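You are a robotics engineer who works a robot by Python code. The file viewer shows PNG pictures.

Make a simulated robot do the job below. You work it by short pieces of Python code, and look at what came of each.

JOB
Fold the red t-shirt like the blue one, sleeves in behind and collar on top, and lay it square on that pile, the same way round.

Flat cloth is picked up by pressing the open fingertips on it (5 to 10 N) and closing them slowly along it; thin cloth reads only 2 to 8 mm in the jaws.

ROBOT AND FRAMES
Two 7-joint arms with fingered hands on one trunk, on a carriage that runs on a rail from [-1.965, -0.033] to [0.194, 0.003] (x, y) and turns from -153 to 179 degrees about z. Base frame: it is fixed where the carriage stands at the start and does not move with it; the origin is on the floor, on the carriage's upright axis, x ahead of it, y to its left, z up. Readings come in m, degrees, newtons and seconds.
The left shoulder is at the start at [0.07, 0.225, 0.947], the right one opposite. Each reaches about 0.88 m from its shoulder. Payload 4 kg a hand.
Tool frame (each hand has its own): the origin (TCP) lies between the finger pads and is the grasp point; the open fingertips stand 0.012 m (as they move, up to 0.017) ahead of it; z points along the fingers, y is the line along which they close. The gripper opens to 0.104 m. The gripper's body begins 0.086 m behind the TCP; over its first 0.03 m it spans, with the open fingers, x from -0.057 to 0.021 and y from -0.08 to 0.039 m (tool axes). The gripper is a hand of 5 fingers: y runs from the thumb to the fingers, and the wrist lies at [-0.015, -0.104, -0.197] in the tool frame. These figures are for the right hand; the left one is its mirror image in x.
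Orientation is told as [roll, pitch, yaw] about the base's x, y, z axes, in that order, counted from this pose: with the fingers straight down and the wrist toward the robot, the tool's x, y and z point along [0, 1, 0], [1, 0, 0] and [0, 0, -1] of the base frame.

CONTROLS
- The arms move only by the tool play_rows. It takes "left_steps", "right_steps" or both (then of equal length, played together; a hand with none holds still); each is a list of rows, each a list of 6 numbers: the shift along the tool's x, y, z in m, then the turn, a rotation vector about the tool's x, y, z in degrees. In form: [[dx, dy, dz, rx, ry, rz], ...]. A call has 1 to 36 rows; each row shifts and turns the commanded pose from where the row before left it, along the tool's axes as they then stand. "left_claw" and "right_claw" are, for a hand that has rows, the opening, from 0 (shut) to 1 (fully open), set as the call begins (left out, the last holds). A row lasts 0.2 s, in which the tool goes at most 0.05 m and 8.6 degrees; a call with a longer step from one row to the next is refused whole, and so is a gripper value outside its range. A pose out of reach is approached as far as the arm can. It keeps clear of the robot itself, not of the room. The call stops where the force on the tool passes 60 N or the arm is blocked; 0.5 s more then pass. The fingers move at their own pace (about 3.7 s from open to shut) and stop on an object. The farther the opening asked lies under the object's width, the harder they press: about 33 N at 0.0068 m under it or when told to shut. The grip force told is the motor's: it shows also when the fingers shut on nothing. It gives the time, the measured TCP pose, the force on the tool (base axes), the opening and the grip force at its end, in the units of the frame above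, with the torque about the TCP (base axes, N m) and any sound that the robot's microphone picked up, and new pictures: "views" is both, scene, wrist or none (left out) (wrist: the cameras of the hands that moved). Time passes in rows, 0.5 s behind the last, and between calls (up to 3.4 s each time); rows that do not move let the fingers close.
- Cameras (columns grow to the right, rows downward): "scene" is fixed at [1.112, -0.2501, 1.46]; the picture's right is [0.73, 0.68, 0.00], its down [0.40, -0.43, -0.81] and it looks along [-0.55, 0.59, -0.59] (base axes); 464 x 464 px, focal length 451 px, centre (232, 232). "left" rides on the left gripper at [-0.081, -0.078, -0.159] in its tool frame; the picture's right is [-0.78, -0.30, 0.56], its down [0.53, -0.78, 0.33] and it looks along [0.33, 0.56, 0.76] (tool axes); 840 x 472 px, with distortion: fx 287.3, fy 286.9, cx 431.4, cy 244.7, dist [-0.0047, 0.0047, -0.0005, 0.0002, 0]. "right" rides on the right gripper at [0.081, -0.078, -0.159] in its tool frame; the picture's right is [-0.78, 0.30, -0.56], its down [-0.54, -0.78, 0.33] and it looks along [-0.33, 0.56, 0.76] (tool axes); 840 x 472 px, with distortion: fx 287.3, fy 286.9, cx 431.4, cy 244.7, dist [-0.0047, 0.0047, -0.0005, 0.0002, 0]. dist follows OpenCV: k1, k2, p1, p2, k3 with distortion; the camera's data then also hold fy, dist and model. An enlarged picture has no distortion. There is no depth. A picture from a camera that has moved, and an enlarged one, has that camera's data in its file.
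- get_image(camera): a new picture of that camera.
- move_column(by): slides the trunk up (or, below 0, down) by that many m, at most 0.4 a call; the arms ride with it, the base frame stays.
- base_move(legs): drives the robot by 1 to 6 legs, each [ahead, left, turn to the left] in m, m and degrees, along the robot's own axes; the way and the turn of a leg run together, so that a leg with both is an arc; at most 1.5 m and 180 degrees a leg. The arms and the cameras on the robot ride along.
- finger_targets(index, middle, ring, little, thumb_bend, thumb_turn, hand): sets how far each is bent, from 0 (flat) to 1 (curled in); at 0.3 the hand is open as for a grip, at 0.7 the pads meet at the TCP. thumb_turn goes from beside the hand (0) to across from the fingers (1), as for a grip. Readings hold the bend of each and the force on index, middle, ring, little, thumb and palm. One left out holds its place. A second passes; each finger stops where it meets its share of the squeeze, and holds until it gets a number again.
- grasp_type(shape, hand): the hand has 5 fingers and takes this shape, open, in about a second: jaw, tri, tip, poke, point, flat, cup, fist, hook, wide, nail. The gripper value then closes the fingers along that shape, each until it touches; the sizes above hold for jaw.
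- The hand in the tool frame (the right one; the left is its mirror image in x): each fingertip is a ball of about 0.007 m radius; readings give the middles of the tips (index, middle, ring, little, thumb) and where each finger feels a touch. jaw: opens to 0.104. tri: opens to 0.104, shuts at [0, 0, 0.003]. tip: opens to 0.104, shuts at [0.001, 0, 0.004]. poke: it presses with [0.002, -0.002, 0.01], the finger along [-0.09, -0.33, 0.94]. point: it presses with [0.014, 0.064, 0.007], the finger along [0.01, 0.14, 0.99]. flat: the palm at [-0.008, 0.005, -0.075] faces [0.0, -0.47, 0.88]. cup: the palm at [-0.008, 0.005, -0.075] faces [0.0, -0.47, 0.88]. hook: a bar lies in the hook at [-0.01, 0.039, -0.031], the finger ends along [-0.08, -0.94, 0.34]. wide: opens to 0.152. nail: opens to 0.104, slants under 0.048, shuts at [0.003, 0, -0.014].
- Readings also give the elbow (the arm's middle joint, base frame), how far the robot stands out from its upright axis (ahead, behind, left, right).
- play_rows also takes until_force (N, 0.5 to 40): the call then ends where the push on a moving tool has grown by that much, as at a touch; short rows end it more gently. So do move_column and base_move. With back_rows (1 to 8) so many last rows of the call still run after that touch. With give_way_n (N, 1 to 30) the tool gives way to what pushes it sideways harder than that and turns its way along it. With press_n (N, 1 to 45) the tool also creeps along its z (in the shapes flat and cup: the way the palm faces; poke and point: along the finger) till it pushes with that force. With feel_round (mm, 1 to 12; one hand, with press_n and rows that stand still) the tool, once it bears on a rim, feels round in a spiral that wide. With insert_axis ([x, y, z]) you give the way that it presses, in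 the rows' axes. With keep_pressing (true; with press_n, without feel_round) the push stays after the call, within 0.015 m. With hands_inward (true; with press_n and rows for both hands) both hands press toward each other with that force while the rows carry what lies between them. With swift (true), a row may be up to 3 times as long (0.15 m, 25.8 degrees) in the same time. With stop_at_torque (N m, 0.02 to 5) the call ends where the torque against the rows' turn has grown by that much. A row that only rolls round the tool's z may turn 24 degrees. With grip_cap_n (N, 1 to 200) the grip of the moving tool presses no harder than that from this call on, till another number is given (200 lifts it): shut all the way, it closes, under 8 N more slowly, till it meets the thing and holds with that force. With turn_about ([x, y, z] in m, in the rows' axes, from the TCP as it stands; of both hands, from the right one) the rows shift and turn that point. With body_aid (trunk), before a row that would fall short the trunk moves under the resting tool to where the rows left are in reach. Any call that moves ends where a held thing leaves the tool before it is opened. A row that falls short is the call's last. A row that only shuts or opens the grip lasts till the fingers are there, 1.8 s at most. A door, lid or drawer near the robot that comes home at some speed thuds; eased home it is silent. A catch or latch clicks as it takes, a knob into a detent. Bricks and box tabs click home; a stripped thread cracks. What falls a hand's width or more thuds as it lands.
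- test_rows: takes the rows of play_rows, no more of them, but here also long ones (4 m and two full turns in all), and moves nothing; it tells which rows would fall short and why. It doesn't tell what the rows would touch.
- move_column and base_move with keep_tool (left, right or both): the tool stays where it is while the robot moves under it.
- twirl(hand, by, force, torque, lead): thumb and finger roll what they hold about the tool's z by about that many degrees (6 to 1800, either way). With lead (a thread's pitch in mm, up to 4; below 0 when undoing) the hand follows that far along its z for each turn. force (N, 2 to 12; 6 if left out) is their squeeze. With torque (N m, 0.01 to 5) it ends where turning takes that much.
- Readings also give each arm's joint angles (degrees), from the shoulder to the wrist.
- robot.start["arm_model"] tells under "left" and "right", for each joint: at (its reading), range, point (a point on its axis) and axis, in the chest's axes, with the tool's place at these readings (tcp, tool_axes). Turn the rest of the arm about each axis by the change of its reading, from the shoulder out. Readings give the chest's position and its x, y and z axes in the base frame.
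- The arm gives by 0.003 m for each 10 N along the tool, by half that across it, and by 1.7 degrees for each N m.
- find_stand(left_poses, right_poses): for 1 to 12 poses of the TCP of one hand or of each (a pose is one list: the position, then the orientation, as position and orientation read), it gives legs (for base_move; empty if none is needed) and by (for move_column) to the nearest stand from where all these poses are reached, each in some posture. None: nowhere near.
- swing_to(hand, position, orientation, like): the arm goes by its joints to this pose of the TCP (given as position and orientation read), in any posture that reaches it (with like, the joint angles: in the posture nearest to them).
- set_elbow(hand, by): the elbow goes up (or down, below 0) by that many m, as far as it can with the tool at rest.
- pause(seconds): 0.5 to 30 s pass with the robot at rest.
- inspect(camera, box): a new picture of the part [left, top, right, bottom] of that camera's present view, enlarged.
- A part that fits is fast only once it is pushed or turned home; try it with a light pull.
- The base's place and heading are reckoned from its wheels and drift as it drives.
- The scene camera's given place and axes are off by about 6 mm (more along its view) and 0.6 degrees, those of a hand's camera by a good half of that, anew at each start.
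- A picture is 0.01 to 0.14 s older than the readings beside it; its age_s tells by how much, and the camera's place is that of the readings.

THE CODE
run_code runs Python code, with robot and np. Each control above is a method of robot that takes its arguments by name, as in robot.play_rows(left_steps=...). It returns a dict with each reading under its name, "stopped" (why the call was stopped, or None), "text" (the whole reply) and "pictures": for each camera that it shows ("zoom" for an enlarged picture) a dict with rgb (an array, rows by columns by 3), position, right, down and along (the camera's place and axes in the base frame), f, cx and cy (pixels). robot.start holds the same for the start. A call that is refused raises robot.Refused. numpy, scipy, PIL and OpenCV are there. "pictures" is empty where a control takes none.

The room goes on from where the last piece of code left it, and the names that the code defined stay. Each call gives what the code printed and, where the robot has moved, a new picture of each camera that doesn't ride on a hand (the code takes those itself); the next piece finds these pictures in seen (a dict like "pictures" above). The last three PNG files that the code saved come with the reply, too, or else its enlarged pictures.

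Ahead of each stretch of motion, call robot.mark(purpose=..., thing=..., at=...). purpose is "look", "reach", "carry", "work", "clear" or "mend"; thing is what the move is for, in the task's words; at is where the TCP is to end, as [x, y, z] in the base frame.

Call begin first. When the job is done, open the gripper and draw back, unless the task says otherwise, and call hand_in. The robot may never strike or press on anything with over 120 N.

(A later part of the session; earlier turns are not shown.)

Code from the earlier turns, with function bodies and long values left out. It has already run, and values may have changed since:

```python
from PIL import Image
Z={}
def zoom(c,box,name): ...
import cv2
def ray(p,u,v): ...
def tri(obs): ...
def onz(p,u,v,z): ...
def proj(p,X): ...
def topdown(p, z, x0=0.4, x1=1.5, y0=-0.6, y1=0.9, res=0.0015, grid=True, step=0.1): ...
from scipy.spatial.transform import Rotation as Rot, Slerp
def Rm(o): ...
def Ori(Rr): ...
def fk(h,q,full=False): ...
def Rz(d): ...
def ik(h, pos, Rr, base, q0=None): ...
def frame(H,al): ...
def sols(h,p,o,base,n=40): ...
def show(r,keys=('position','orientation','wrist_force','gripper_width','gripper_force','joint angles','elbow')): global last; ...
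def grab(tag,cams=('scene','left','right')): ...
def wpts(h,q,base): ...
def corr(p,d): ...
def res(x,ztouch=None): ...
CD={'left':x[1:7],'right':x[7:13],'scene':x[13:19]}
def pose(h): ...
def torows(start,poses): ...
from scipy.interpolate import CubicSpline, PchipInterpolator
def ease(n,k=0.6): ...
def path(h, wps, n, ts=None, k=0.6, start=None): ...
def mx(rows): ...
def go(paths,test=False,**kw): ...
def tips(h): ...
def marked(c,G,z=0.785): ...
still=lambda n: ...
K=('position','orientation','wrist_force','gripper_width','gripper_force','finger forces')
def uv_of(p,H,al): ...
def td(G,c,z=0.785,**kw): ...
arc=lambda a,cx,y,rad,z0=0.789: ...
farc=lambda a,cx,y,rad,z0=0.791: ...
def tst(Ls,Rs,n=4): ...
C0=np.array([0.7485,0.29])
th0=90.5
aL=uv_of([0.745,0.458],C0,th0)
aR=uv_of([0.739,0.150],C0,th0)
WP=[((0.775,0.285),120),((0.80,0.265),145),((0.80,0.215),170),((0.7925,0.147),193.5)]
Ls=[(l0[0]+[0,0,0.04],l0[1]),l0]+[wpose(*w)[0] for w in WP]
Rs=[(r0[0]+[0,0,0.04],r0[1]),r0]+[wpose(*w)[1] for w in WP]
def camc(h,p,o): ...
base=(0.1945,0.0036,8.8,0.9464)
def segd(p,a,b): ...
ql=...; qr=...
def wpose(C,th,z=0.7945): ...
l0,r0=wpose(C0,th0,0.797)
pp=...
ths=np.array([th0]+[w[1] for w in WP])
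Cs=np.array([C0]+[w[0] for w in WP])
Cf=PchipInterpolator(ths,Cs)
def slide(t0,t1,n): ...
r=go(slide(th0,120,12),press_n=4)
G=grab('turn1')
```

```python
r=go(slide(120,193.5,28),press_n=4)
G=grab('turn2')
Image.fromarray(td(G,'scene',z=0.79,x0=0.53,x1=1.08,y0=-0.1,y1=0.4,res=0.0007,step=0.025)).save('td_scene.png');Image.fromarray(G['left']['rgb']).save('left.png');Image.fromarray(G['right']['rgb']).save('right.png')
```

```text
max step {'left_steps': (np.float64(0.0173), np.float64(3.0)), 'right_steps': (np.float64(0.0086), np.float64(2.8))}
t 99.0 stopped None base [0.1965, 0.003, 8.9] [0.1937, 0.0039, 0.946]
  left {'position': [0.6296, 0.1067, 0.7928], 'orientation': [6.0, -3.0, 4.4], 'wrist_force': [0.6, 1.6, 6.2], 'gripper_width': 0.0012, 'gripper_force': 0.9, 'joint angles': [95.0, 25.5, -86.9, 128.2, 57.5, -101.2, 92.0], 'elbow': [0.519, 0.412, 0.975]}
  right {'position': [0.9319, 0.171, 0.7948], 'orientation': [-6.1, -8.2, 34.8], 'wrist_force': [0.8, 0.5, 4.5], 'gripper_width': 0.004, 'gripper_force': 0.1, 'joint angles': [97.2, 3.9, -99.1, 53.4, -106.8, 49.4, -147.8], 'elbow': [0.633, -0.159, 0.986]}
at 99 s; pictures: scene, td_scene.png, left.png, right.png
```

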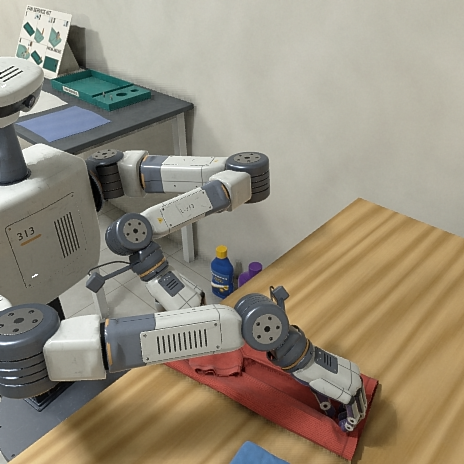

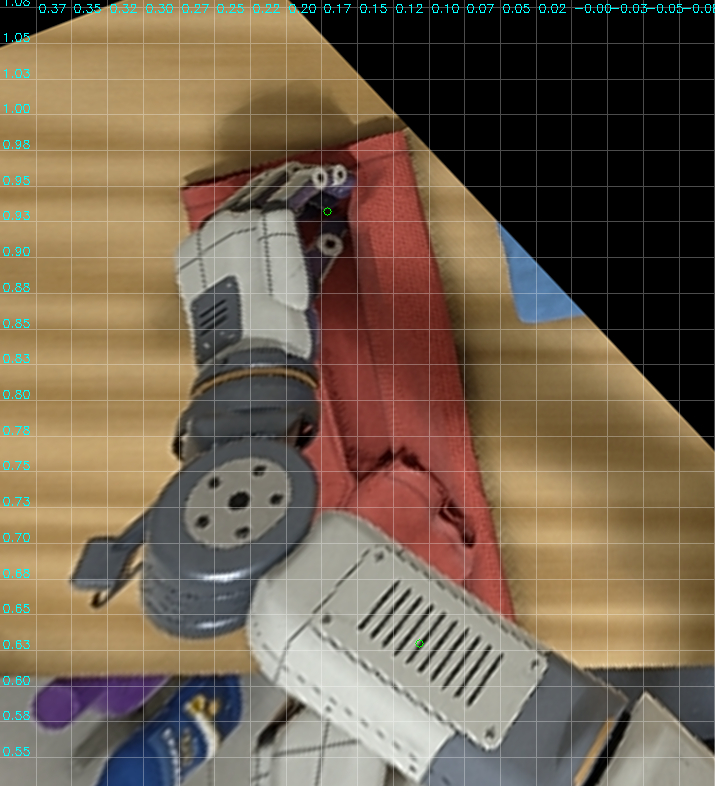

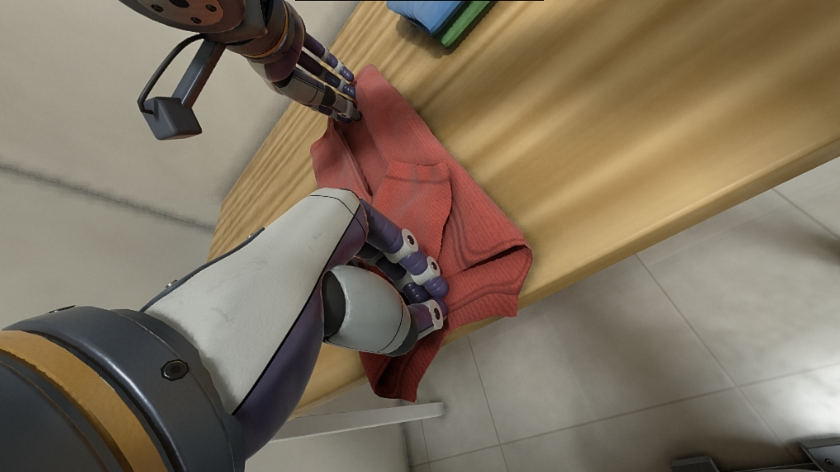

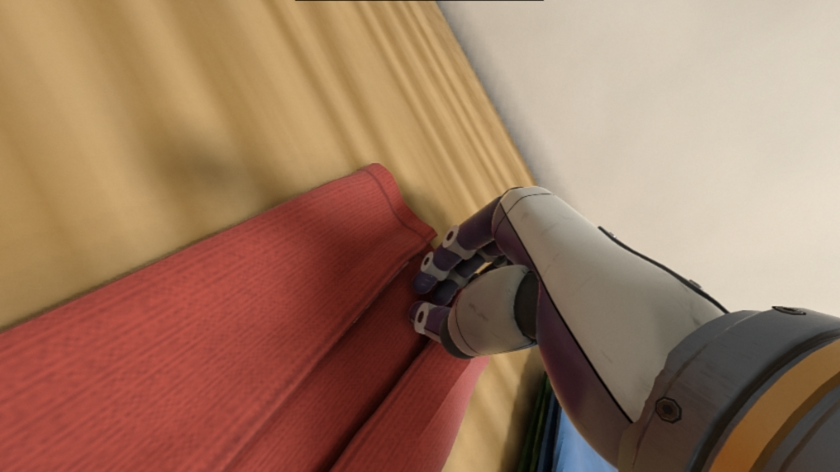

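```python
Hm=np.array([0.970,0.194]);be=13.7
E=frame(Hm,be)   # a: away from the robot, b: to the left
def clear(pp):
    base=(last['chest position'][0],last['chest position'][1],last['robot x, y, heading'][2],last['chest position'][2])
    ql=last['left_joint angles'];qr=last['right_joint angles'];out=[]
    for (pl,Rl),(pr,Rr) in zip(pp['left'],pp['right']):
        ql,e1,_,Pl=ik('left',pl,Rl,base,ql);qr,e2,_,Pr=ik('right',pr,Rr,base,qr)
        cl=pl+Rl@np.array([-0.085,-0.085,-0.168]);cr=pr+Rr@np.array([0.085,-0.085,-0.168])
        kl=pl+Rl@np.array([0.015,0.0,-0.08]);kr=pr+Rr@np.array([-0.015,0.0,-0.08])
        dl=min(segd(cl,Pr[3],Pr[5]),segd(cl,Pr[5],kr),segd(cl,kr,pr));dr=min(segd(cr,Pl[3],Pl[5]),segd(cr,Pl[5],kl),segd(cr,kl,pl))
        out.append([np.linalg.norm(cl-cr),dl,dr,np.linalg.norm(kl-kr),np.linalg.norm(Pl[5]-Pl[1]),np.linalg.norm(Pr[5]-Pr[1]),qr[6]])
    o=np.array(out);print('min cam-cam, camL-armR, camR-armL, palms',np.round(o[:,:4].min(0),3),'max reach',np.round(o[:,4:6].max(0),3),'q7R',round(o[:,6].min()))
    return o
oL=[-8,0,be-18];oR=[8,0,be+18]
pL=E(-0.014,0.056,0.801);pR=E(-0.014,-0.056,0.801);print(pL,pR)
pp={'left':path('left',[([0.64,0.125,0.85],[4,-3,3]),([0.74,0.235,0.87],[-4,0,-2]),(pL+[-0.02,0.015,0.04],oL),(pL,oL)],22,ts=[0.16,0.42,0.78,1],k=0.4),
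    'right':path('right',[([0.934,0.168,0.83],[-2,-6,34]),(pR+[-0.004,0.0,0.04],[6,-1,31]),(pR+[0,0,0.035],oR),(pR,oR)],22,ts=[0.16,0.45,0.78,1],k=0.4)}
o=clear(pp);t=go(pp,test=True)
```

```text
[0.94313538 0.24509102 0.801     ] [0.96966125 0.13627752 0.801     ]
min cam-cam, camL-armR, camR-armL, palms [0.049 0.143 0.146 0.161] max reach [0.619 0.649] q7R -170
max step {'left_steps': (np.float64(0.0374), np.float64(2.1)), 'right_steps': (np.float64(0.0115), np.float64(1.9))}
every row is in reach
left fingertips at the last pose, as now bent (base frame): [[0.947, 0.238, 0.793], [0.949, 0.255, 0.79], [0.946, 0.272, 0.791], [0.948, 0.288, 0.801], [0.935, 0.246, 0.793]]
right fingertips at the last pose, as now bent (base frame): [[0.975, 0.145, 0.794], [0.983, 0.131, 0.792], [0.993, 0.118, 0.794], [1.003, 0.105, 0.803], [0.962, 0.13, 0.795]]
at 103 s; pictures: scene
```

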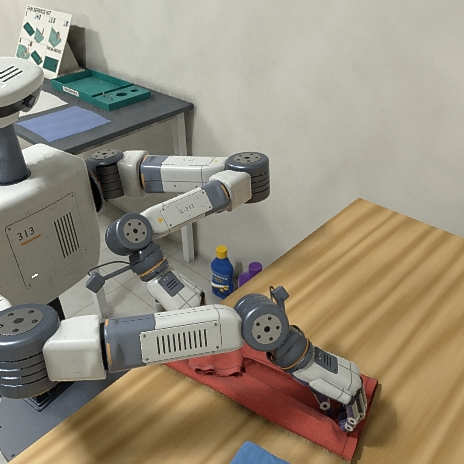

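```python
oL=[-8,0,be-24];oR=[8,0,be+13]
pL=E(-0.013,0.055,0.803);pR=E(-0.014,-0.057,0.803)
pp={'left':path('left',[([0.635,0.118,0.845],[4,-3,3]),([0.74,0.235,0.87],[-4,0,-4]),(pL+[-0.012,0.012,0.04],oL),(pL,oL)],22,ts=[0.12,0.42,0.78,1],k=0.2),
    'right':path('right',[([0.933,0.169,0.832],[-4,-7,34]),(pR+[-0.004,0.0,0.04],[6,-1,28]),(pR+[0,0,0.035],oR),(pR,oR)],22,ts=[0.12,0.5,0.78,1],k=0.2)}
o=clear(pp);t=go(pp,test=True)
assert 'every row is in reach' in t['text']
robot.mark(purpose='reach',thing='hem corners of the red t-shirt',at=list(pR))
r=go(pp,left_claw=0.36,right_claw=0.35)
for h in ('left','right'): print(h,[np.round(np.r_[uv_of(t_,Hm,be),t_[2]],4).tolist() for t_ in tips(h)])
G=grab('prehem')
zoom('left',[350,190,560,380],'zl');zoom('right',[300,190,510,380],'zr');zoom('scene',[290,340,410,460],'zs')
```

```text
min cam-cam, camL-armR, camR-armL, palms [0.051 0.15  0.14  0.161] max reach [0.628 0.656] q7R -170
max step {'left_steps': (np.float64(0.0348), np.float64(1.9)), 'right_steps': (np.float64(0.0148), np.float64(1.7))}
every row is in reach
left fingertips at the last pose, as now bent (base frame): [[0.948, 0.237, 0.795], [0.952, 0.253, 0.792], [0.95, 0.271, 0.794], [0.954, 0.287, 0.803], [0.936, 0.246, 0.795]]
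right fingertips at the last pose, as now bent (base frame): [[0.973, 0.143, 0.797], [0.981, 0.128, 0.795], [0.986, 0.112, 0.796], [0.995, 0.098, 0.805], [0.966, 0.132, 0.798]]
max step {'left_steps': (np.float64(0.0348), np.float64(1.9)), 'right_steps': (np.float64(0.0148), np.float64(1.7))}
t 108.5 stopped None base [0.1965, 0.003, 8.9] [0.1945, 0.0037, 0.9457]
  left {'position': [0.9443, 0.2445, 0.7974], 'orientation': [-7.9, 0.5, -10.1], 'wrist_force': [-0.2, 0.3, 0.7], 'gripper_width': 0.0356, 'gripper_force': 0.1, 'joint angles': [88.2, 17.7, -73.3, 44.1, 80.1, -62.7, 8.1], 'elbow': [0.541, 0.372, 0.941]}
  right {'position': [0.9707, 0.1345, 0.7995], 'orientation': [7.9, 0.2, 26.6], 'wrist_force': [0.3, -0.1, -0.2], 'gripper_width': 0.0362, 'gripper_force': 0.0, 'joint angles': [93.9, -2.5, -88.1, 24.6, -89.3, 56.8, -168.1], 'elbow': [0.627, -0.121, 0.969]}
left [[0.0081, 0.0388, 0.7942], [0.0154, 0.0545, 0.7923], [0.022, 0.0699, 0.7936], [0.0316, 0.0836, 0.803], [-0.0368, 0.0655, 0.7948]]
right [[0.0089, -0.0465, 0.7962], [0.0134, -0.0619, 0.7936], [0.019, -0.0795, 0.7955], [0.0234, -0.0945, 0.8056], [-0.0384, -0.0632, 0.7965]]
zl (475, 840, 3) {'position': array([0.8586, 0.2001, 0.9662]), 'right': array([-0.4416, -0.78  , -0.4432]), 'down': array([-0.6834,  0.6126, -0.3971]), 'along': array([ 0.5813,  0.1275, -0.8036]), 'f': 715.8, 'cx': 361.1, 'cy': 136.3, 'age_s': 0.102}
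zr (475, 840, 3) {'position': array([0.8752, 0.1514, 0.9669]), 'right': array([ 0.6453, -0.6212,  0.4446]), 'down': array([-0.4775, -0.7823, -0.4002]), 'along': array([ 0.5964,  0.046 , -0.8014]), 'f': 715.5, 'cx': 485.9, 'cy': 136.2, 'age_s': 0.078}
zs (464, 464, 3) {'position': array([ 1.112 , -0.2501,  1.46  ]), 'right': array([0.7306, 0.6828, 0.    ]), 'down': array([ 0.4027, -0.4308, -0.8076]), 'along': array([-0.5515,  0.59  , -0.5897]), 'f': 1743.6, 'cx': -224.3, 'cy': -417.6, 'age_s': 0.1}
at 109 s; pictures: scene, zl.png, zr.png, zs.png
```

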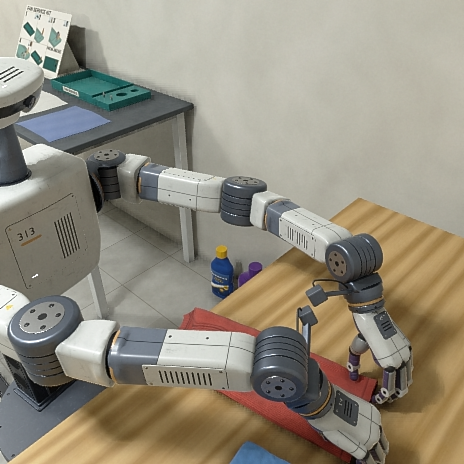

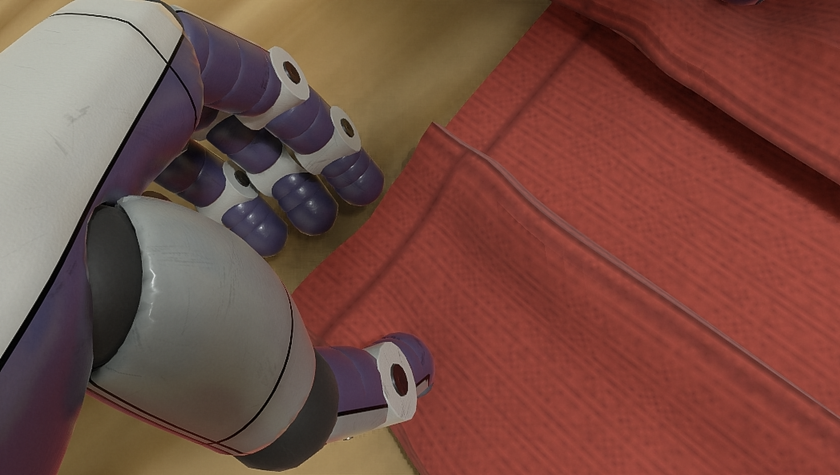

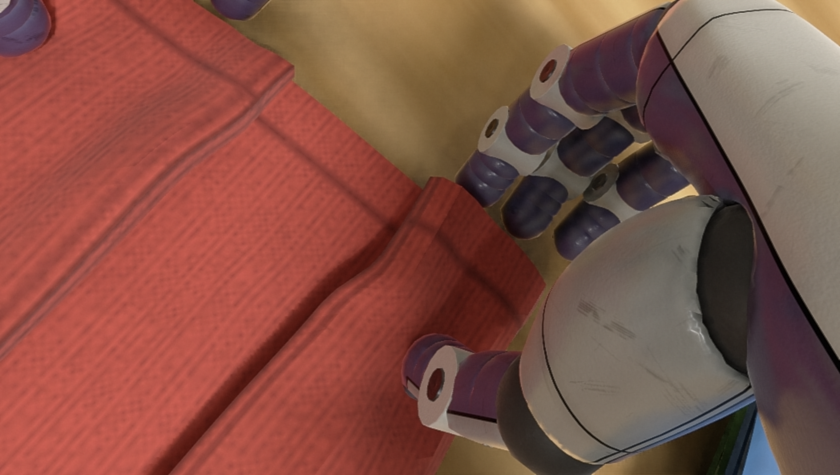

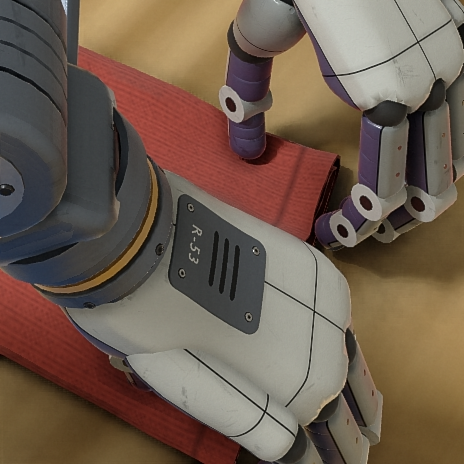

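```python
robot.mark(purpose='work',thing='pinch the hem corners of the red t-shirt',at=[0.955,0.127,0.795])
r=robot.play_rows(left_steps=still(7),right_steps=still(7),press_n=7);show(r,K)
print(np.round(tips('left'),4),np.round(tips('right'),4),r['left_torque'],r['right_torque'])
ok=min(r['left_wrist_force'][2],r['right_wrist_force'][2])>4
if ok:
    r=robot.play_rows(left_steps=[[0,-0.0027,0,0,0,0]]*6+still(5),right_steps=[[0,-0.0027,0,0,0,0]]*6+still(5),press_n=7,left_claw=0,right_claw=0,grip_cap_n=15);show(r,K)
    print(r['left_fingertips'],r['right_fingertips'])
    zoom('left',[350,130,650,380],'zl');zoom('right',[210,130,510,380],'zr')
```

```text
t 110.5 stopped None base [0.1965, 0.003, 8.9] [0.1931, 0.0034, 0.9457]
  left {'position': [0.9436, 0.2439, 0.7947], 'orientation': [-7.8, 0.4, -10.1], 'wrist_force': [1.0, 1.8, 7.4], 'gripper_width': 0.0378, 'gripper_force': 0.0, 'finger forces': [0.0, 0.1, 0.0, 0.0, 0.0, 0.0]}
  right {'position': [0.9689, 0.1345, 0.7944], 'orientation': [8.0, 0.2, 26.5], 'wrist_force': [1.7, 0.3, 6.7], 'gripper_width': 0.0368, 'gripper_force': 0.2, 'finger forces': [0.0, 0.0, 0.0, 0.1, 0.1, 0.1]}
[[0.968  0.233  0.7916]
 [0.9714 0.25   0.7897]
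 [0.9741 0.2665 0.791 ]
 [0.9802 0.2821 0.8005]
 [0.9181 0.2484 0.7921]] [[0.9879 0.1509 0.7911]
 [0.9959 0.137  0.7885]
 [1.0055 0.1212 0.7903]
 [1.0132 0.1077 0.8005]
 [0.9467 0.1239 0.791 ]] [-0.01, 0.15, -0.07] [-0.08, 0.21, 0.02]
t 113.0 stopped None base [0.1964, 0.003, 8.9] [0.1927, 0.0033, 0.9456]
  left {'position': [0.9269, 0.2454, 0.7956], 'orientation': [-7.9, 0.2, -10.1], 'wrist_force': [-0.8, -2.0, 5.9], 'gripper_width': 0.0, 'gripper_force': 14.9, 'finger forces': [0.1, 0.1, 0.1, 0.1, 0.0, 0.0]}
  right {'position': [0.9541, 0.1293, 0.7957], 'orientation': [8.1, -0.1, 26.7], 'wrist_force': [-0.7, 2.9, 6.5], 'gripper_width': 0.0, 'gripper_force': 14.8, 'finger forces': [0.0, 0.0, 0.1, 0.0, 0.0, 0.0]}
[[-0.0022, 0.0055, 0.0041], [0.0109, 0.0051, 0.0042], [0.0277, -0.0012, 0.001], [0.0434, 0.0011, -0.0121], [0.001, -0.0079, 0.0033]] [[0.0051, 0.007, 0.005], [-0.0132, 0.0029, 0.0066], [-0.0276, 0.0003, 0.0008], [-0.0434, 0.0009, -0.0119], [-0.0003, -0.0107, 0.0042]]
zl (475, 840, 3) {'position': array([0.8407, 0.2013, 0.9641]), 'right': array([-0.4406, -0.7804, -0.4435]), 'down': array([-0.6813,  0.6125, -0.4009]), 'along': array([ 0.5845,  0.1256, -0.8016]), 'f': 544.1, 'cx': 290.0, 'cy': 217.4, 'age_s': 0.101}
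zr (475, 840, 3) {'position': array([0.8581, 0.1452, 0.963 ]), 'right': array([ 0.6442, -0.6233,  0.4433]), 'down': array([-0.4758, -0.7803, -0.4058]), 'along': array([ 0.5989,  0.0504, -0.7993]), 'f': 543.9, 'cx': 555.4, 'cy': 217.4, 'age_s': 0.077}
at 113 s; pictures: scene, zl.png, zr.png
```

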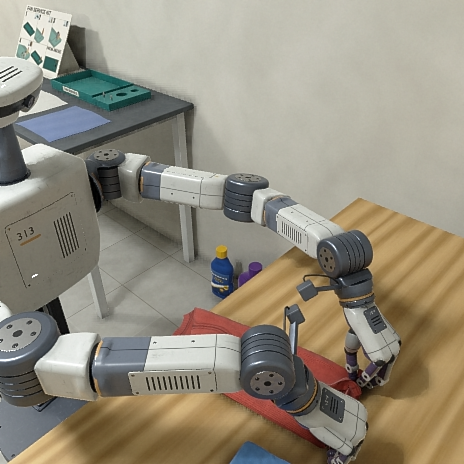

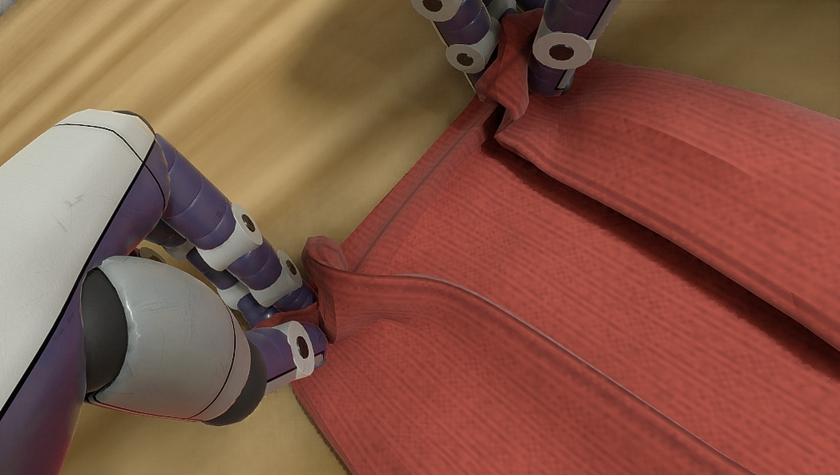

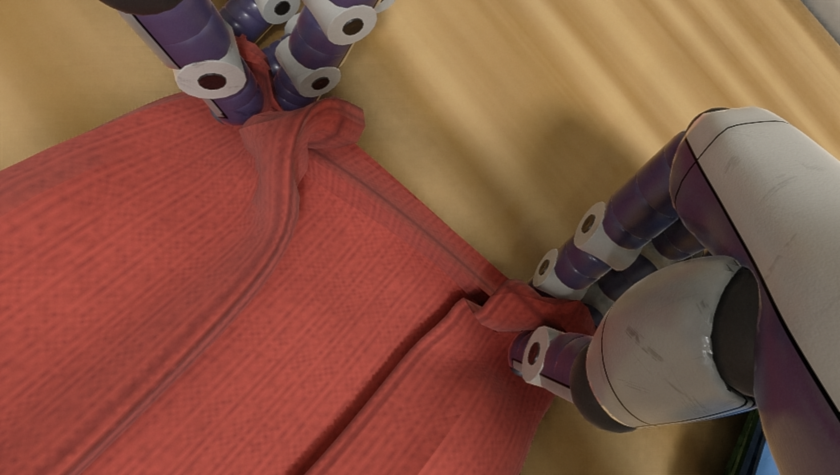

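```python
nlat=np.array([-np.sin(np.radians(be)),np.cos(np.radians(be)),0])
def tilt(o,deg): return list(Ori(Rot.from_rotvec(nlat*np.radians(deg)).as_matrix()@Rm(o)))
bL,bR=0.0605,-0.0595
def both(a,z,pt): return (E(a,bL,z),tilt(oL,pt)),(E(a,bR,z),tilt(oR,pt))
def two(W,n,ts=None,k=0.6):
    return {'left':path('left',[w[0] for w in W],n,ts,k),'right':path('right',[w[1] for w in W],n,ts,k)}
cx_=-0.152
def ap(ang,rad,pt): return both(cx_+rad*np.cos(np.radians(ang)),0.795+rad*np.sin(np.radians(ang)),pt)
W1=[both(-0.024,0.815,-5),both(-0.004,0.832,-12),ap(30,0.152,-13)]
W2=[ap(60,0.145,-13),ap(90,0.14,-13),ap(120,0.143,-13),ap(150,0.148,-14),ap(168,0.15,-15)]
print(tst([w[0] for w in W1+W2],[w[1] for w in W1+W2],3))
pp=two(W1,10);clear(pp)
robot.mark(purpose='work',thing='fold the hem of the red t-shirt up to its collar',at=list(W2[-1][1][0]))
r=go(pp)
G=grab('hem1')
zoom('left',[350,60,840,470],'zl');zoom('right',[0,60,510,470],'zr')
```

```text
every row is in reach
min cam-cam, camL-armR, camR-armL, palms [0.058 0.157 0.151 0.169] max reach [0.607 0.634] q7R -158
max step {'left_steps': (np.float64(0.012), np.float64(3.1)), 'right_steps': (np.float64(0.0121), np.float64(3.1))}
t 115.6 stopped None base [0.1964, 0.003, 8.9] [0.1945, 0.0036, 0.9456]
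  left {'position': [0.9375, 0.2482, 0.8654], 'orientation': [-2.9, -11.6, -10.7], 'wrist_force': [-0.1, -0.4, 0.2], 'gripper_width': 0.0, 'gripper_force': 14.6, 'joint angles': [90.0, 26.4, -72.1, 62.7, 70.6, -58.4, 17.9], 'elbow': [0.517, 0.418, 0.952]}
  right {'position': [0.9656, 0.1308, 0.8645], 'orientation': [5.0, -12.4, 27.1], 'wrist_force': [-0.2, 1.1, -0.4], 'gripper_width': 0.0, 'gripper_force': 7.0, 'joint angles': [99.6, 10.2, -92.5, 51.7, -100.5, 48.6, -149.1], 'elbow': [0.634, -0.196, 1.001]}
zl (475, 840, 3) {'position': array([0.8169, 0.1964, 1.0087]), 'right': array([-0.3308, -0.755 , -0.5661]), 'down': array([-0.5813,  0.6355, -0.5081]), 'along': array([ 0.7434,  0.161 , -0.6491]), 'f': 331.7, 'cx': 339.7, 'cy': 213.4, 'age_s': 0.08}
zr (475, 840, 3) {'position': array([0.8358, 0.139 , 1.008 ]), 'right': array([ 0.5388, -0.647 ,  0.5395]), 'down': array([-0.3736, -0.7575, -0.5354]), 'along': array([ 0.7551,  0.0869, -0.6498]), 'f': 331.7, 'cx': 500.1, 'cy': 213.4, 'age_s': 0.089}
at 116 s; pictures: scene, zl.png, zr.png
```

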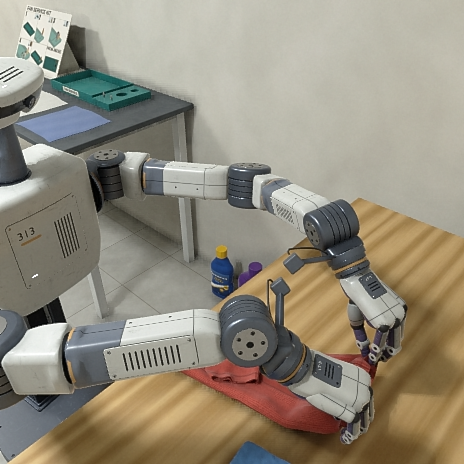

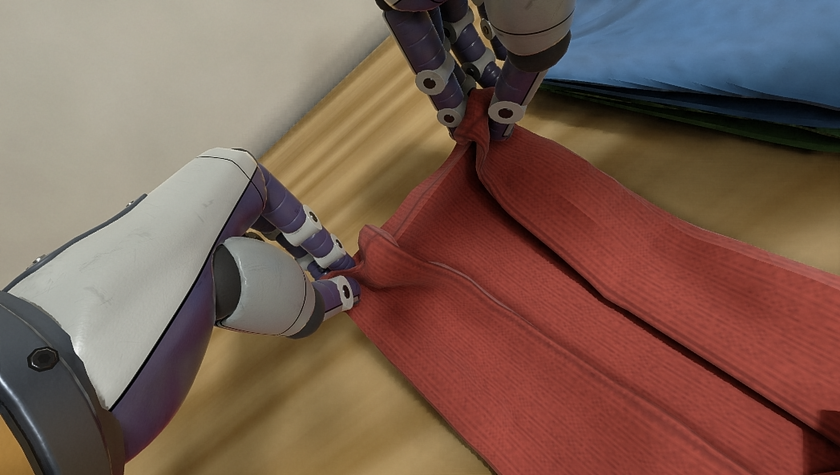

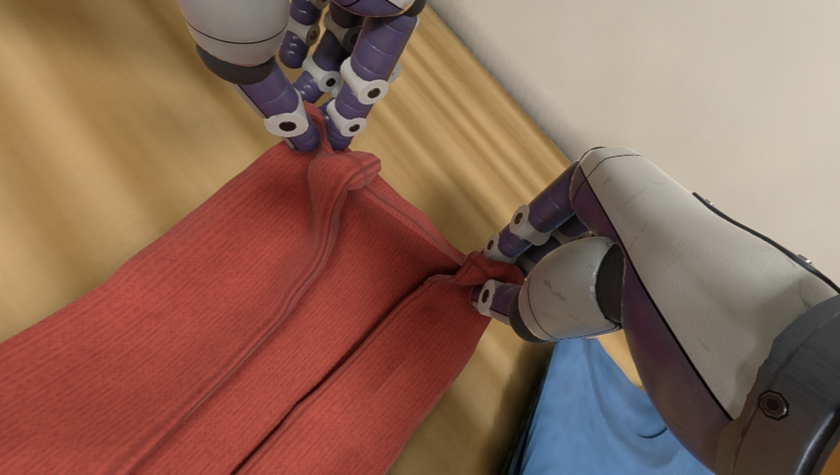

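```python
W2=[ap(55,0.147,-13),ap(80,0.142,-13),ap(105,0.142,-13),ap(130,0.145,-14),ap(152,0.147,-15)]
pp=two(W2,22);clear(pp)
r=go(pp)
G=grab('hem2')
Image.fromarray(G['left']['rgb']).save('left.png');Image.fromarray(G['right']['rgb']).save('right.png');zoom('scene',[160,270,360,464],'zs')
```

```text
min cam-cam, camL-armR, camR-armL, palms [0.059 0.158 0.151 0.169] max reach [0.582 0.609] q7R -148
max step {'left_steps': (np.float64(0.0193), np.float64(0.3)), 'right_steps': (np.float64(0.0193), np.float64(0.3))}
t 120.4 stopped None base [0.1965, 0.003, 8.9] [0.1946, 0.0037, 0.9463]
  left {'position': [0.6816, 0.1875, 0.8637], 'orientation': [-1.9, -13.5, -11.2], 'wrist_force': [0.1, -0.4, 0.0], 'gripper_width': 0.0, 'gripper_force': 15.8, 'joint angles': [90.5, 51.2, -73.3, 128.5, 59.0, -74.3, 60.0], 'elbow': [0.415, 0.522, 0.954]}
  right {'position': [0.7108, 0.0701, 0.8644], 'orientation': [4.6, -14.4, 26.9], 'wrist_force': [0.0, 0.9, -0.3], 'gripper_width': 0.0, 'gripper_force': 7.1, 'joint angles': [110.1, 35.6, -96.3, 122.2, -122.6, 66.2, -99.1], 'elbow': [0.595, -0.345, 1.043]}
zs (464, 464, 3) {'position': array([ 1.112 , -0.2501,  1.46  ]), 'right': array([0.7306, 0.6828, 0.    ]), 'down': array([ 0.4027, -0.4308, -0.8076]), 'along': array([-0.5515,  0.59  , -0.5897]), 'f': 1046.2, 'cx': 167.0, 'cy': -74.2, 'age_s': 0.102}
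at 120 s; pictures: scene, left.png, right.png, zs.png
```

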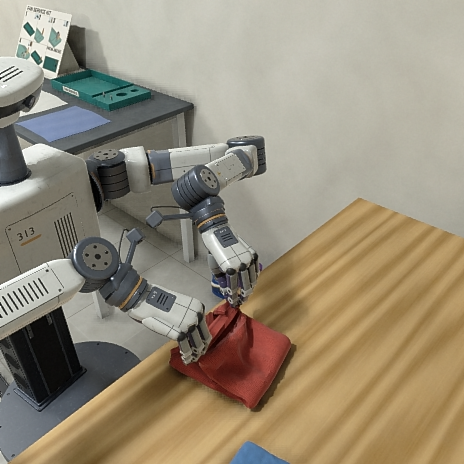

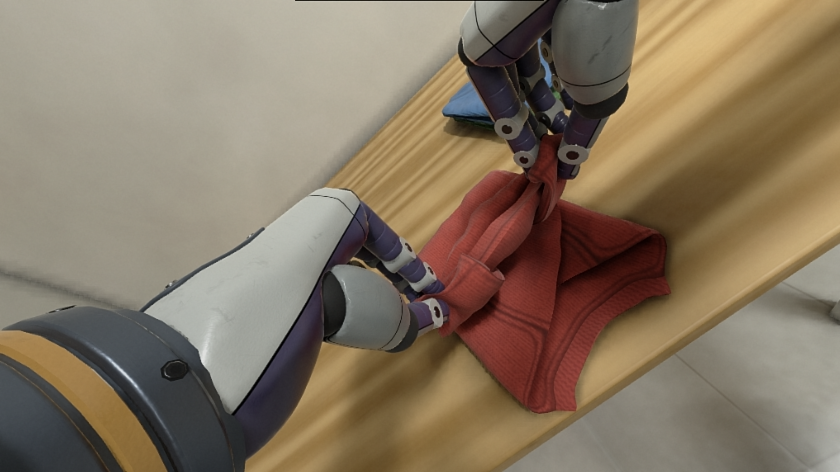

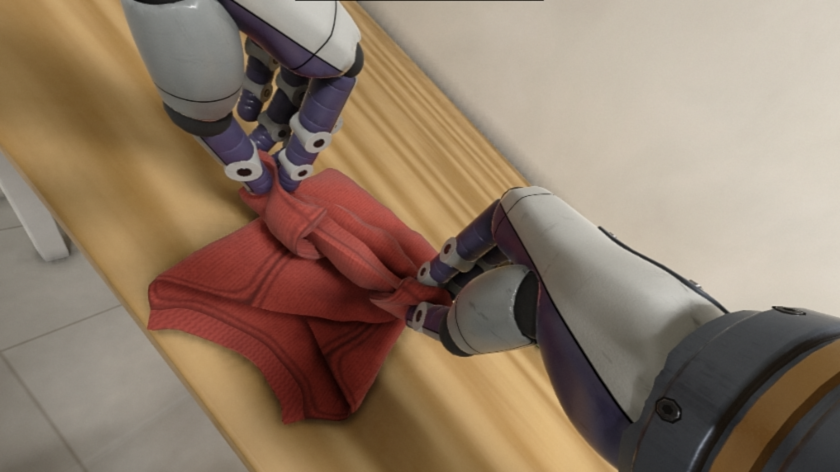

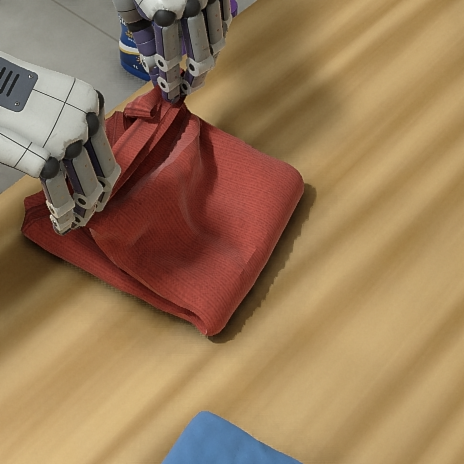

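```python
Lc=corr(G['left'],CD['left']);Rc=corr(G['right'],CD['right'])
for n,a,b in [('sh R',(667,236),(349,420)),('tip R',(670,293),(284,422)),('sh L',(533,411),(149,288)),('tip L',(575,410),(147,329))]:
    X,e=tri([(Lc,*a),(Rc,*b)]);print(n,np.round(X,4),np.round(uv_of(X,Hm,be),4),e)
pc=corr(Z['zs'],CD['scene'])
for uv in [(303,183),(215,335)]:
    X=onz(pc,*uv,0.795);print('fold',np.round(X,3),np.round(uv_of(X,Hm,be),4))
for h in ('left','right'): print(h,np.round(uv_of(last[h+'_position'],Hm,be),4))
```

```text
sh R [0.6544 0.0451 0.7952] [-0.3419 -0.0699] [0.0017, 0.0017]
tip R [0.6276 0.0723 0.7896] [-0.3615 -0.0372] [0.0015, 0.0015]
sh L [0.6145 0.1834 0.7945] [-0.3479  0.0739] [0.0023, 0.0023]
tip L [0.6038 0.1615 0.7918] [-0.3635  0.0552] [0.002, 0.002]
fold [0.788 0.233 0.795] [-0.1675  0.0806]
fold [0.827 0.08  0.795] [-0.1655 -0.0765]
left [-0.2817  0.062 ]
right [-0.2812 -0.059 ]
at 120 s; pictures: none, as the robot has not moved
```

```python
bL,bR=0.0635,-0.058
pp=two([both(-0.299,0.838,-17),both(-0.306,0.816,-19)],8)
clear(pp);t=go(pp,test=True)
assert 'every row is in reach' in t['text']
r=go(pp)
zoom('scene',[160,270,360,464],'zs0')
robot.mark(purpose='clear',thing='let go of the hem of the red t-shirt',at=list(E(-0.325,bR,0.82)))
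pp=two([both(-0.326,0.820,-10)],7)
r=go(pp,left_claw=0.3,right_claw=0.3)
G=grab('hem3')
zoom('left',[380,100,780,470],'zl');zoom('right',[80,100,480,470],'zr')
```

```text
min cam-cam, camL-armR, camR-armL, palms [0.06  0.159 0.152 0.17 ] max reach [0.319 0.35 ] q7R -98
max step {'left_steps': (np.float64(0.0088), np.float64(0.7)), 'right_steps': (np.float64(0.009), np.float64(0.7))}
every row is in reach
left fingertips at the last pose, as now bent (base frame): [[0.665, 0.18, 0.813], [0.666, 0.193, 0.813], [0.663, 0.211, 0.815], [0.664, 0.226, 0.828], [0.651, 0.186, 0.81]]
right fingertips at the last pose, as now bent (base frame): [[0.69, 0.075, 0.813], [0.696, 0.057, 0.81], [0.7, 0.041, 0.813], [0.705, 0.026, 0.825], [0.677, 0.062, 0.808]]
max step {'left_steps': (np.float64(0.0088), np.float64(0.7)), 'right_steps': (np.float64(0.009), np.float64(0.7))}
t 122.4 stopped None base [0.1965, 0.003, 8.9] [0.1946, 0.0036, 0.9463]
  left {'position': [0.6578, 0.1826, 0.8157], 'orientation': [0.5, -17.4, -11.8], 'wrist_force': [-0.2, -0.6, 0.6], 'gripper_width': 0.0, 'gripper_force': 14.8, 'joint angles': [83.5, 53.4, -76.8, 137.4, 44.0, -74.0, 66.6], 'elbow': [0.403, 0.529, 0.926]}
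  right {'position': [0.6865, 0.0657, 0.8157], 'orientation': [3.5, -18.3, 27.3], 'wrist_force': [0.3, 1.3, 0.0], 'gripper_width': 0.0, 'gripper_force': 7.0, 'joint angles': [104.4, 36.0, -100.0, 130.6, -138.2, 69.7, -89.5], 'elbow': [0.602, -0.346, 1.0141]}
zs0 (464, 464, 3) {'position': array([ 1.112 , -0.2501,  1.46  ]), 'right': array([0.7306, 0.6828, 0.    ]), 'down': array([ 0.4027, -0.4308, -0.8076]), 'along': array([-0.5515,  0.59  , -0.5897]), 'f': 1046.2, 'cx': 167.0, 'cy': -74.2, 'age_s': 0.078}
max step {'left_steps': (np.float64(0.0039), np.float64(1.8)), 'right_steps': (np.float64(0.0039), np.float64(1.7))}
t 124.1 stopped None base [0.1965, 0.003, 8.9] [0.1946, 0.0036, 0.9465]
  left {'position': [0.6384, 0.179, 0.8207], 'orientation': [-4.1, -9.1, -10.3], 'wrist_force': [0.1, 0.8, -0.1], 'gripper_width': 0.0314, 'gripper_force': 0.1, 'joint angles': [86.8, 53.2, -75.2, 135.6, 57.7, -75.6, 66.2], 'elbow': [0.405, 0.528, 0.94]}
  right {'position': [0.6666, 0.0598, 0.8199], 'orientation': [5.6, -10.0, 26.9], 'wrist_force': [0.2, 0.2, -0.3], 'gripper_width': 0.0308, 'gripper_force': 0.1, 'joint angles': [106.7, 36.4, -97.6, 129.5, -124.7, 69.1, -93.3], 'elbow': [0.598, -0.349, 1.026]}
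zl (475, 840, 3) {'position': array([0.5246, 0.1292, 0.9701]), 'right': array([-0.3542, -0.7629, -0.5408]), 'down': array([-0.6054,  0.6278, -0.4892]), 'along': array([ 0.7128,  0.1542, -0.6842]), 'f': 367.4, 'cx': 285.8, 'cy': 185.3, 'age_s': 0.088}
zr (475, 840, 3) {'position': array([0.5427, 0.0697, 0.9684]), 'right': array([ 0.5599, -0.6415,  0.5244]), 'down': array([-0.3946, -0.763 , -0.5121]), 'along': array([ 0.7286,  0.0798, -0.6803]), 'f': 367.4, 'cx': 554.0, 'cy': 185.3, 'age_s': 0.08}
at 125 s; pictures: scene, zs0.png, zl.png, zr.png
```

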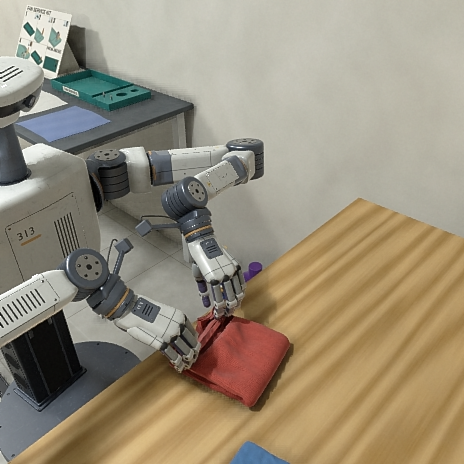

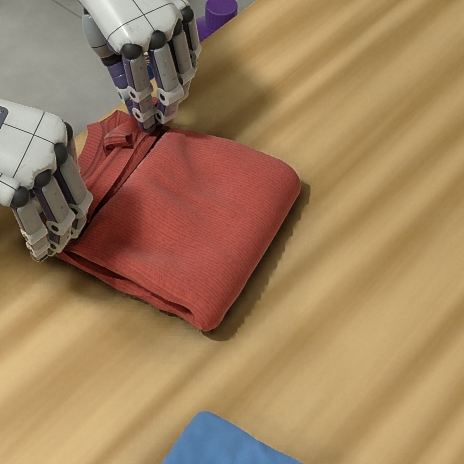

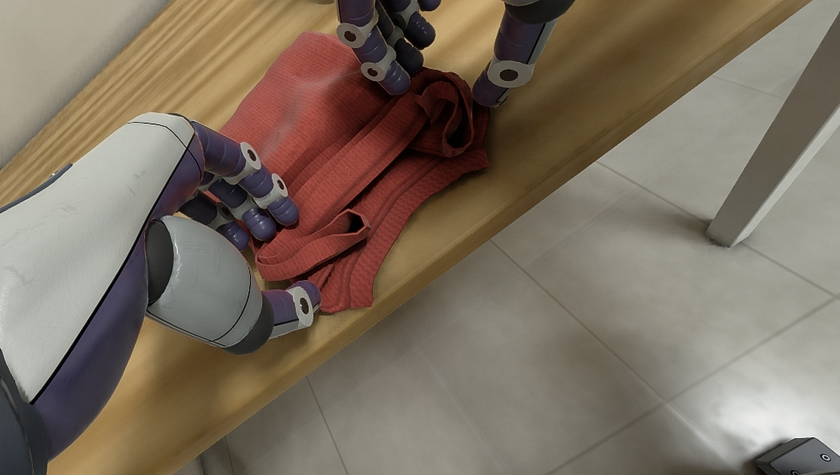

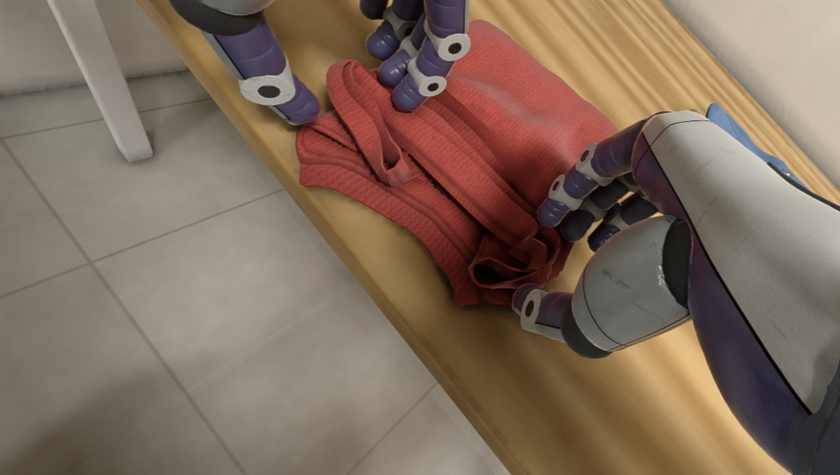

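```python
bL,bR=0.060,-0.055
pp=two([both(-0.330,0.8155,-2),both(-0.385,0.8125,3),both(-0.388,0.85,3)],14,ts=[0.18,0.72,1],k=0.4)
clear(pp);t=go(pp,test=True)
assert 'every row is in reach' in t['text']
robot.mark(purpose='work',thing='smooth the hem of the red t-shirt',at=list(E(-0.388,bR,0.85)))
r=go(pp)
G=grab('hem4')
zoom('scene',[160,280,320,440],'zs');zoom('left',[380,60,740,400],'zl');zoom('right',[120,60,480,400],'zr')
```

```text
min cam-cam, camL-armR, camR-armL, palms [0.052 0.151 0.145 0.162] max reach [0.309 0.342] q7R -98
max step {'left_steps': (np.float64(0.0122), np.float64(2.9)), 'right_steps': (np.float64(0.0121), np.float64(3.1))}
every row is in reach
left fingertips at the last pose, as now bent (base frame): [[0.6, 0.15, 0.845], [0.603, 0.167, 0.843], [0.606, 0.184, 0.844], [0.612, 0.2, 0.853], [0.555, 0.165, 0.848]]
right fingertips at the last pose, as now bent (base frame): [[0.623, 0.064, 0.846], [0.631, 0.05, 0.843], [0.639, 0.035, 0.845], [0.649, 0.021, 0.854], [0.585, 0.038, 0.848]]
max step {'left_steps': (np.float64(0.0122), np.float64(2.9)), 'right_steps': (np.float64(0.0121), np.float64(3.1))}
t 131.3 stopped None base [0.1964, 0.003, 8.9] [0.1946, 0.0037, 0.9462]
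  left {'position': [0.5787, 0.161, 0.8493], 'orientation': [-9.2, 2.6, -10.4], 'wrist_force': [-0.1, 0.4, 0.0], 'gripper_width': 0.0312, 'gripper_force': 0.1, 'joint angles': [92.9, 51.5, -70.2, 136.4, 79.0, -82.7, 69.6], 'elbow': [0.412, 0.523, 0.965]}
  right {'position': [0.6066, 0.049, 0.85], 'orientation': [8.6, 2.9, 26.9], 'wrist_force': [0.2, 0.6, -0.4], 'gripper_width': 0.0308, 'gripper_force': 0.0, 'joint angles': [112.8, 36.4, -92.0, 129.8, -100.8, 72.4, -96.4], 'elbow': [0.588, -0.35, 1.056]}
zs (464, 464, 3) {'position': array([ 1.112 , -0.2501,  1.46  ]), 'right': array([0.7306, 0.6828, 0.    ]), 'down': array([ 0.4027, -0.4308, -0.8076]), 'along': array([-0.5515,  0.59  , -0.5897]), 'f': 1307.7, 'cx': 208.8, 'cy': -139.2, 'age_s': 0.083}
zl (475, 840, 3) {'position': array([0.5001, 0.1198, 1.0222]), 'right': array([-0.4635, -0.7845, -0.4119]), 'down': array([-0.6961,  0.6101, -0.3786]), 'along': array([ 0.5483,  0.1112, -0.8289]), 'f': 400.0, 'cx': 241.2, 'cy': 257.5, 'age_s': 0.085}
zr (475, 840, 3) {'position': array([0.519 , 0.0674, 1.0216]), 'right': array([ 0.668 , -0.6142,  0.4202]), 'down': array([-0.493 , -0.7882, -0.3684]), 'along': array([ 0.5575,  0.039 , -0.8293]), 'f': 400.0, 'cx': 602.7, 'cy': 257.4, 'age_s': 0.094}
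at 131 s; pictures: scene, zs.png, zl.png, zr.png
```

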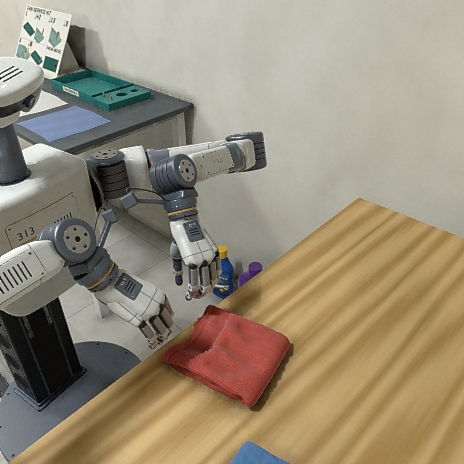

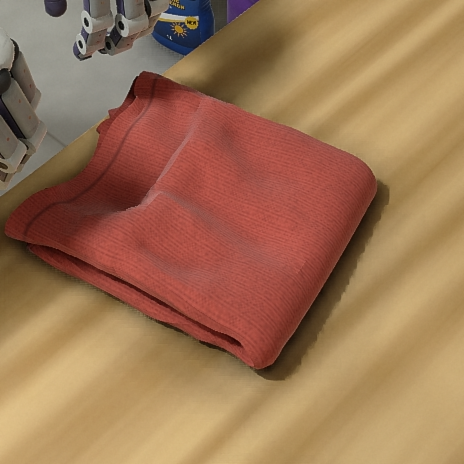

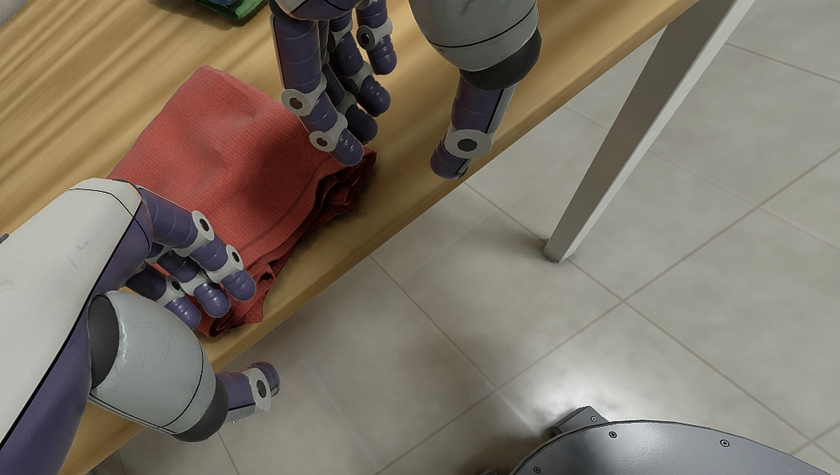

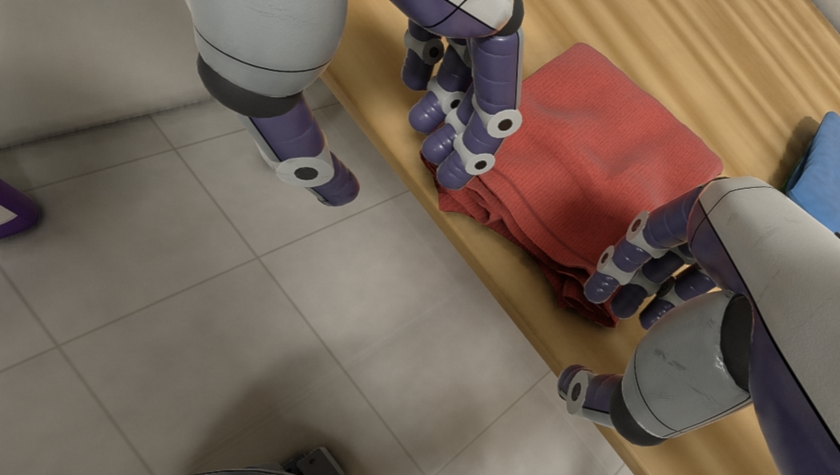

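```python
def tdf(p,Hh,al,z,a0,a1,b0,b1,res=0.0004,step=0.02):
    F=frame(Hh,al);A=np.arange(a1,a0,-res);B=np.arange(b1,b0,-res);Bg,Ag=np.meshgrid(B,A)
    u=np.array([np.cos(np.radians(al)),np.sin(np.radians(al))]);v=np.array([-u[1],u[0]])
    pts=np.concatenate([np.array(Hh)+Ag[...,None]*u+Bg[...,None]*v,np.full(Ag.shape+(1,),z)],-1)
    uv=proj(p,pts).astype(np.float32);im=np.ascontiguousarray(cv2.remap(p['rgb'],uv[...,0],uv[...,1],cv2.INTER_CUBIC));ov=im.copy()
    for a in np.arange(np.ceil(a0/step)*step,a1,step):
        r_=int(round((a1-a)/res));cv2.line(ov,(0,r_),(im.shape[1],r_),(255,255,255),1)
        for i_ in (im,ov): cv2.putText(i_,f'{a:.2f}',(2,r_-2),0,0.4,(0,255,255),1)
    for b in np.arange(np.ceil(b0/step)*step,b1,step):
        c_=int(round((b1-b)/res));cv2.line(ov,(c_,0),(c_,im.shape[0]),(255,255,255),1)
        for i_ in (im,ov): cv2.putText(i_,f'{b:.2f}',(c_+2,12),0,0.35,(0,255,255),1)
    return cv2.addWeighted(im,0.7,ov,0.3,0)
PC=np.array([0.965,-0.037]);pa=11
Image.fromarray(np.hstack([tdf(corr(Z[n],CD['right']),PC,pa,0.815,-0.13,0.13,-0.11,0.11) for n in ('z_pile','pile3')])).save('pile_td.png')
Image.fromarray(np.hstack([tdf(corr(Z['zs'],CD['scene']),Hm,be,0.797,-0.39,-0.13,-0.11,0.11),tdf(corr(Z['zr'],CD['right']),Hm,be,0.797,-0.39,-0.13,-0.11,0.11),tdf(corr(Z['zl'],CD['left']),Hm,be,0.797,-0.39,-0.13,-0.11,0.11)])).save('bundle_td.png')
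```

```text
at 131 s; pictures: pile_td.png, bundle_td.png
```

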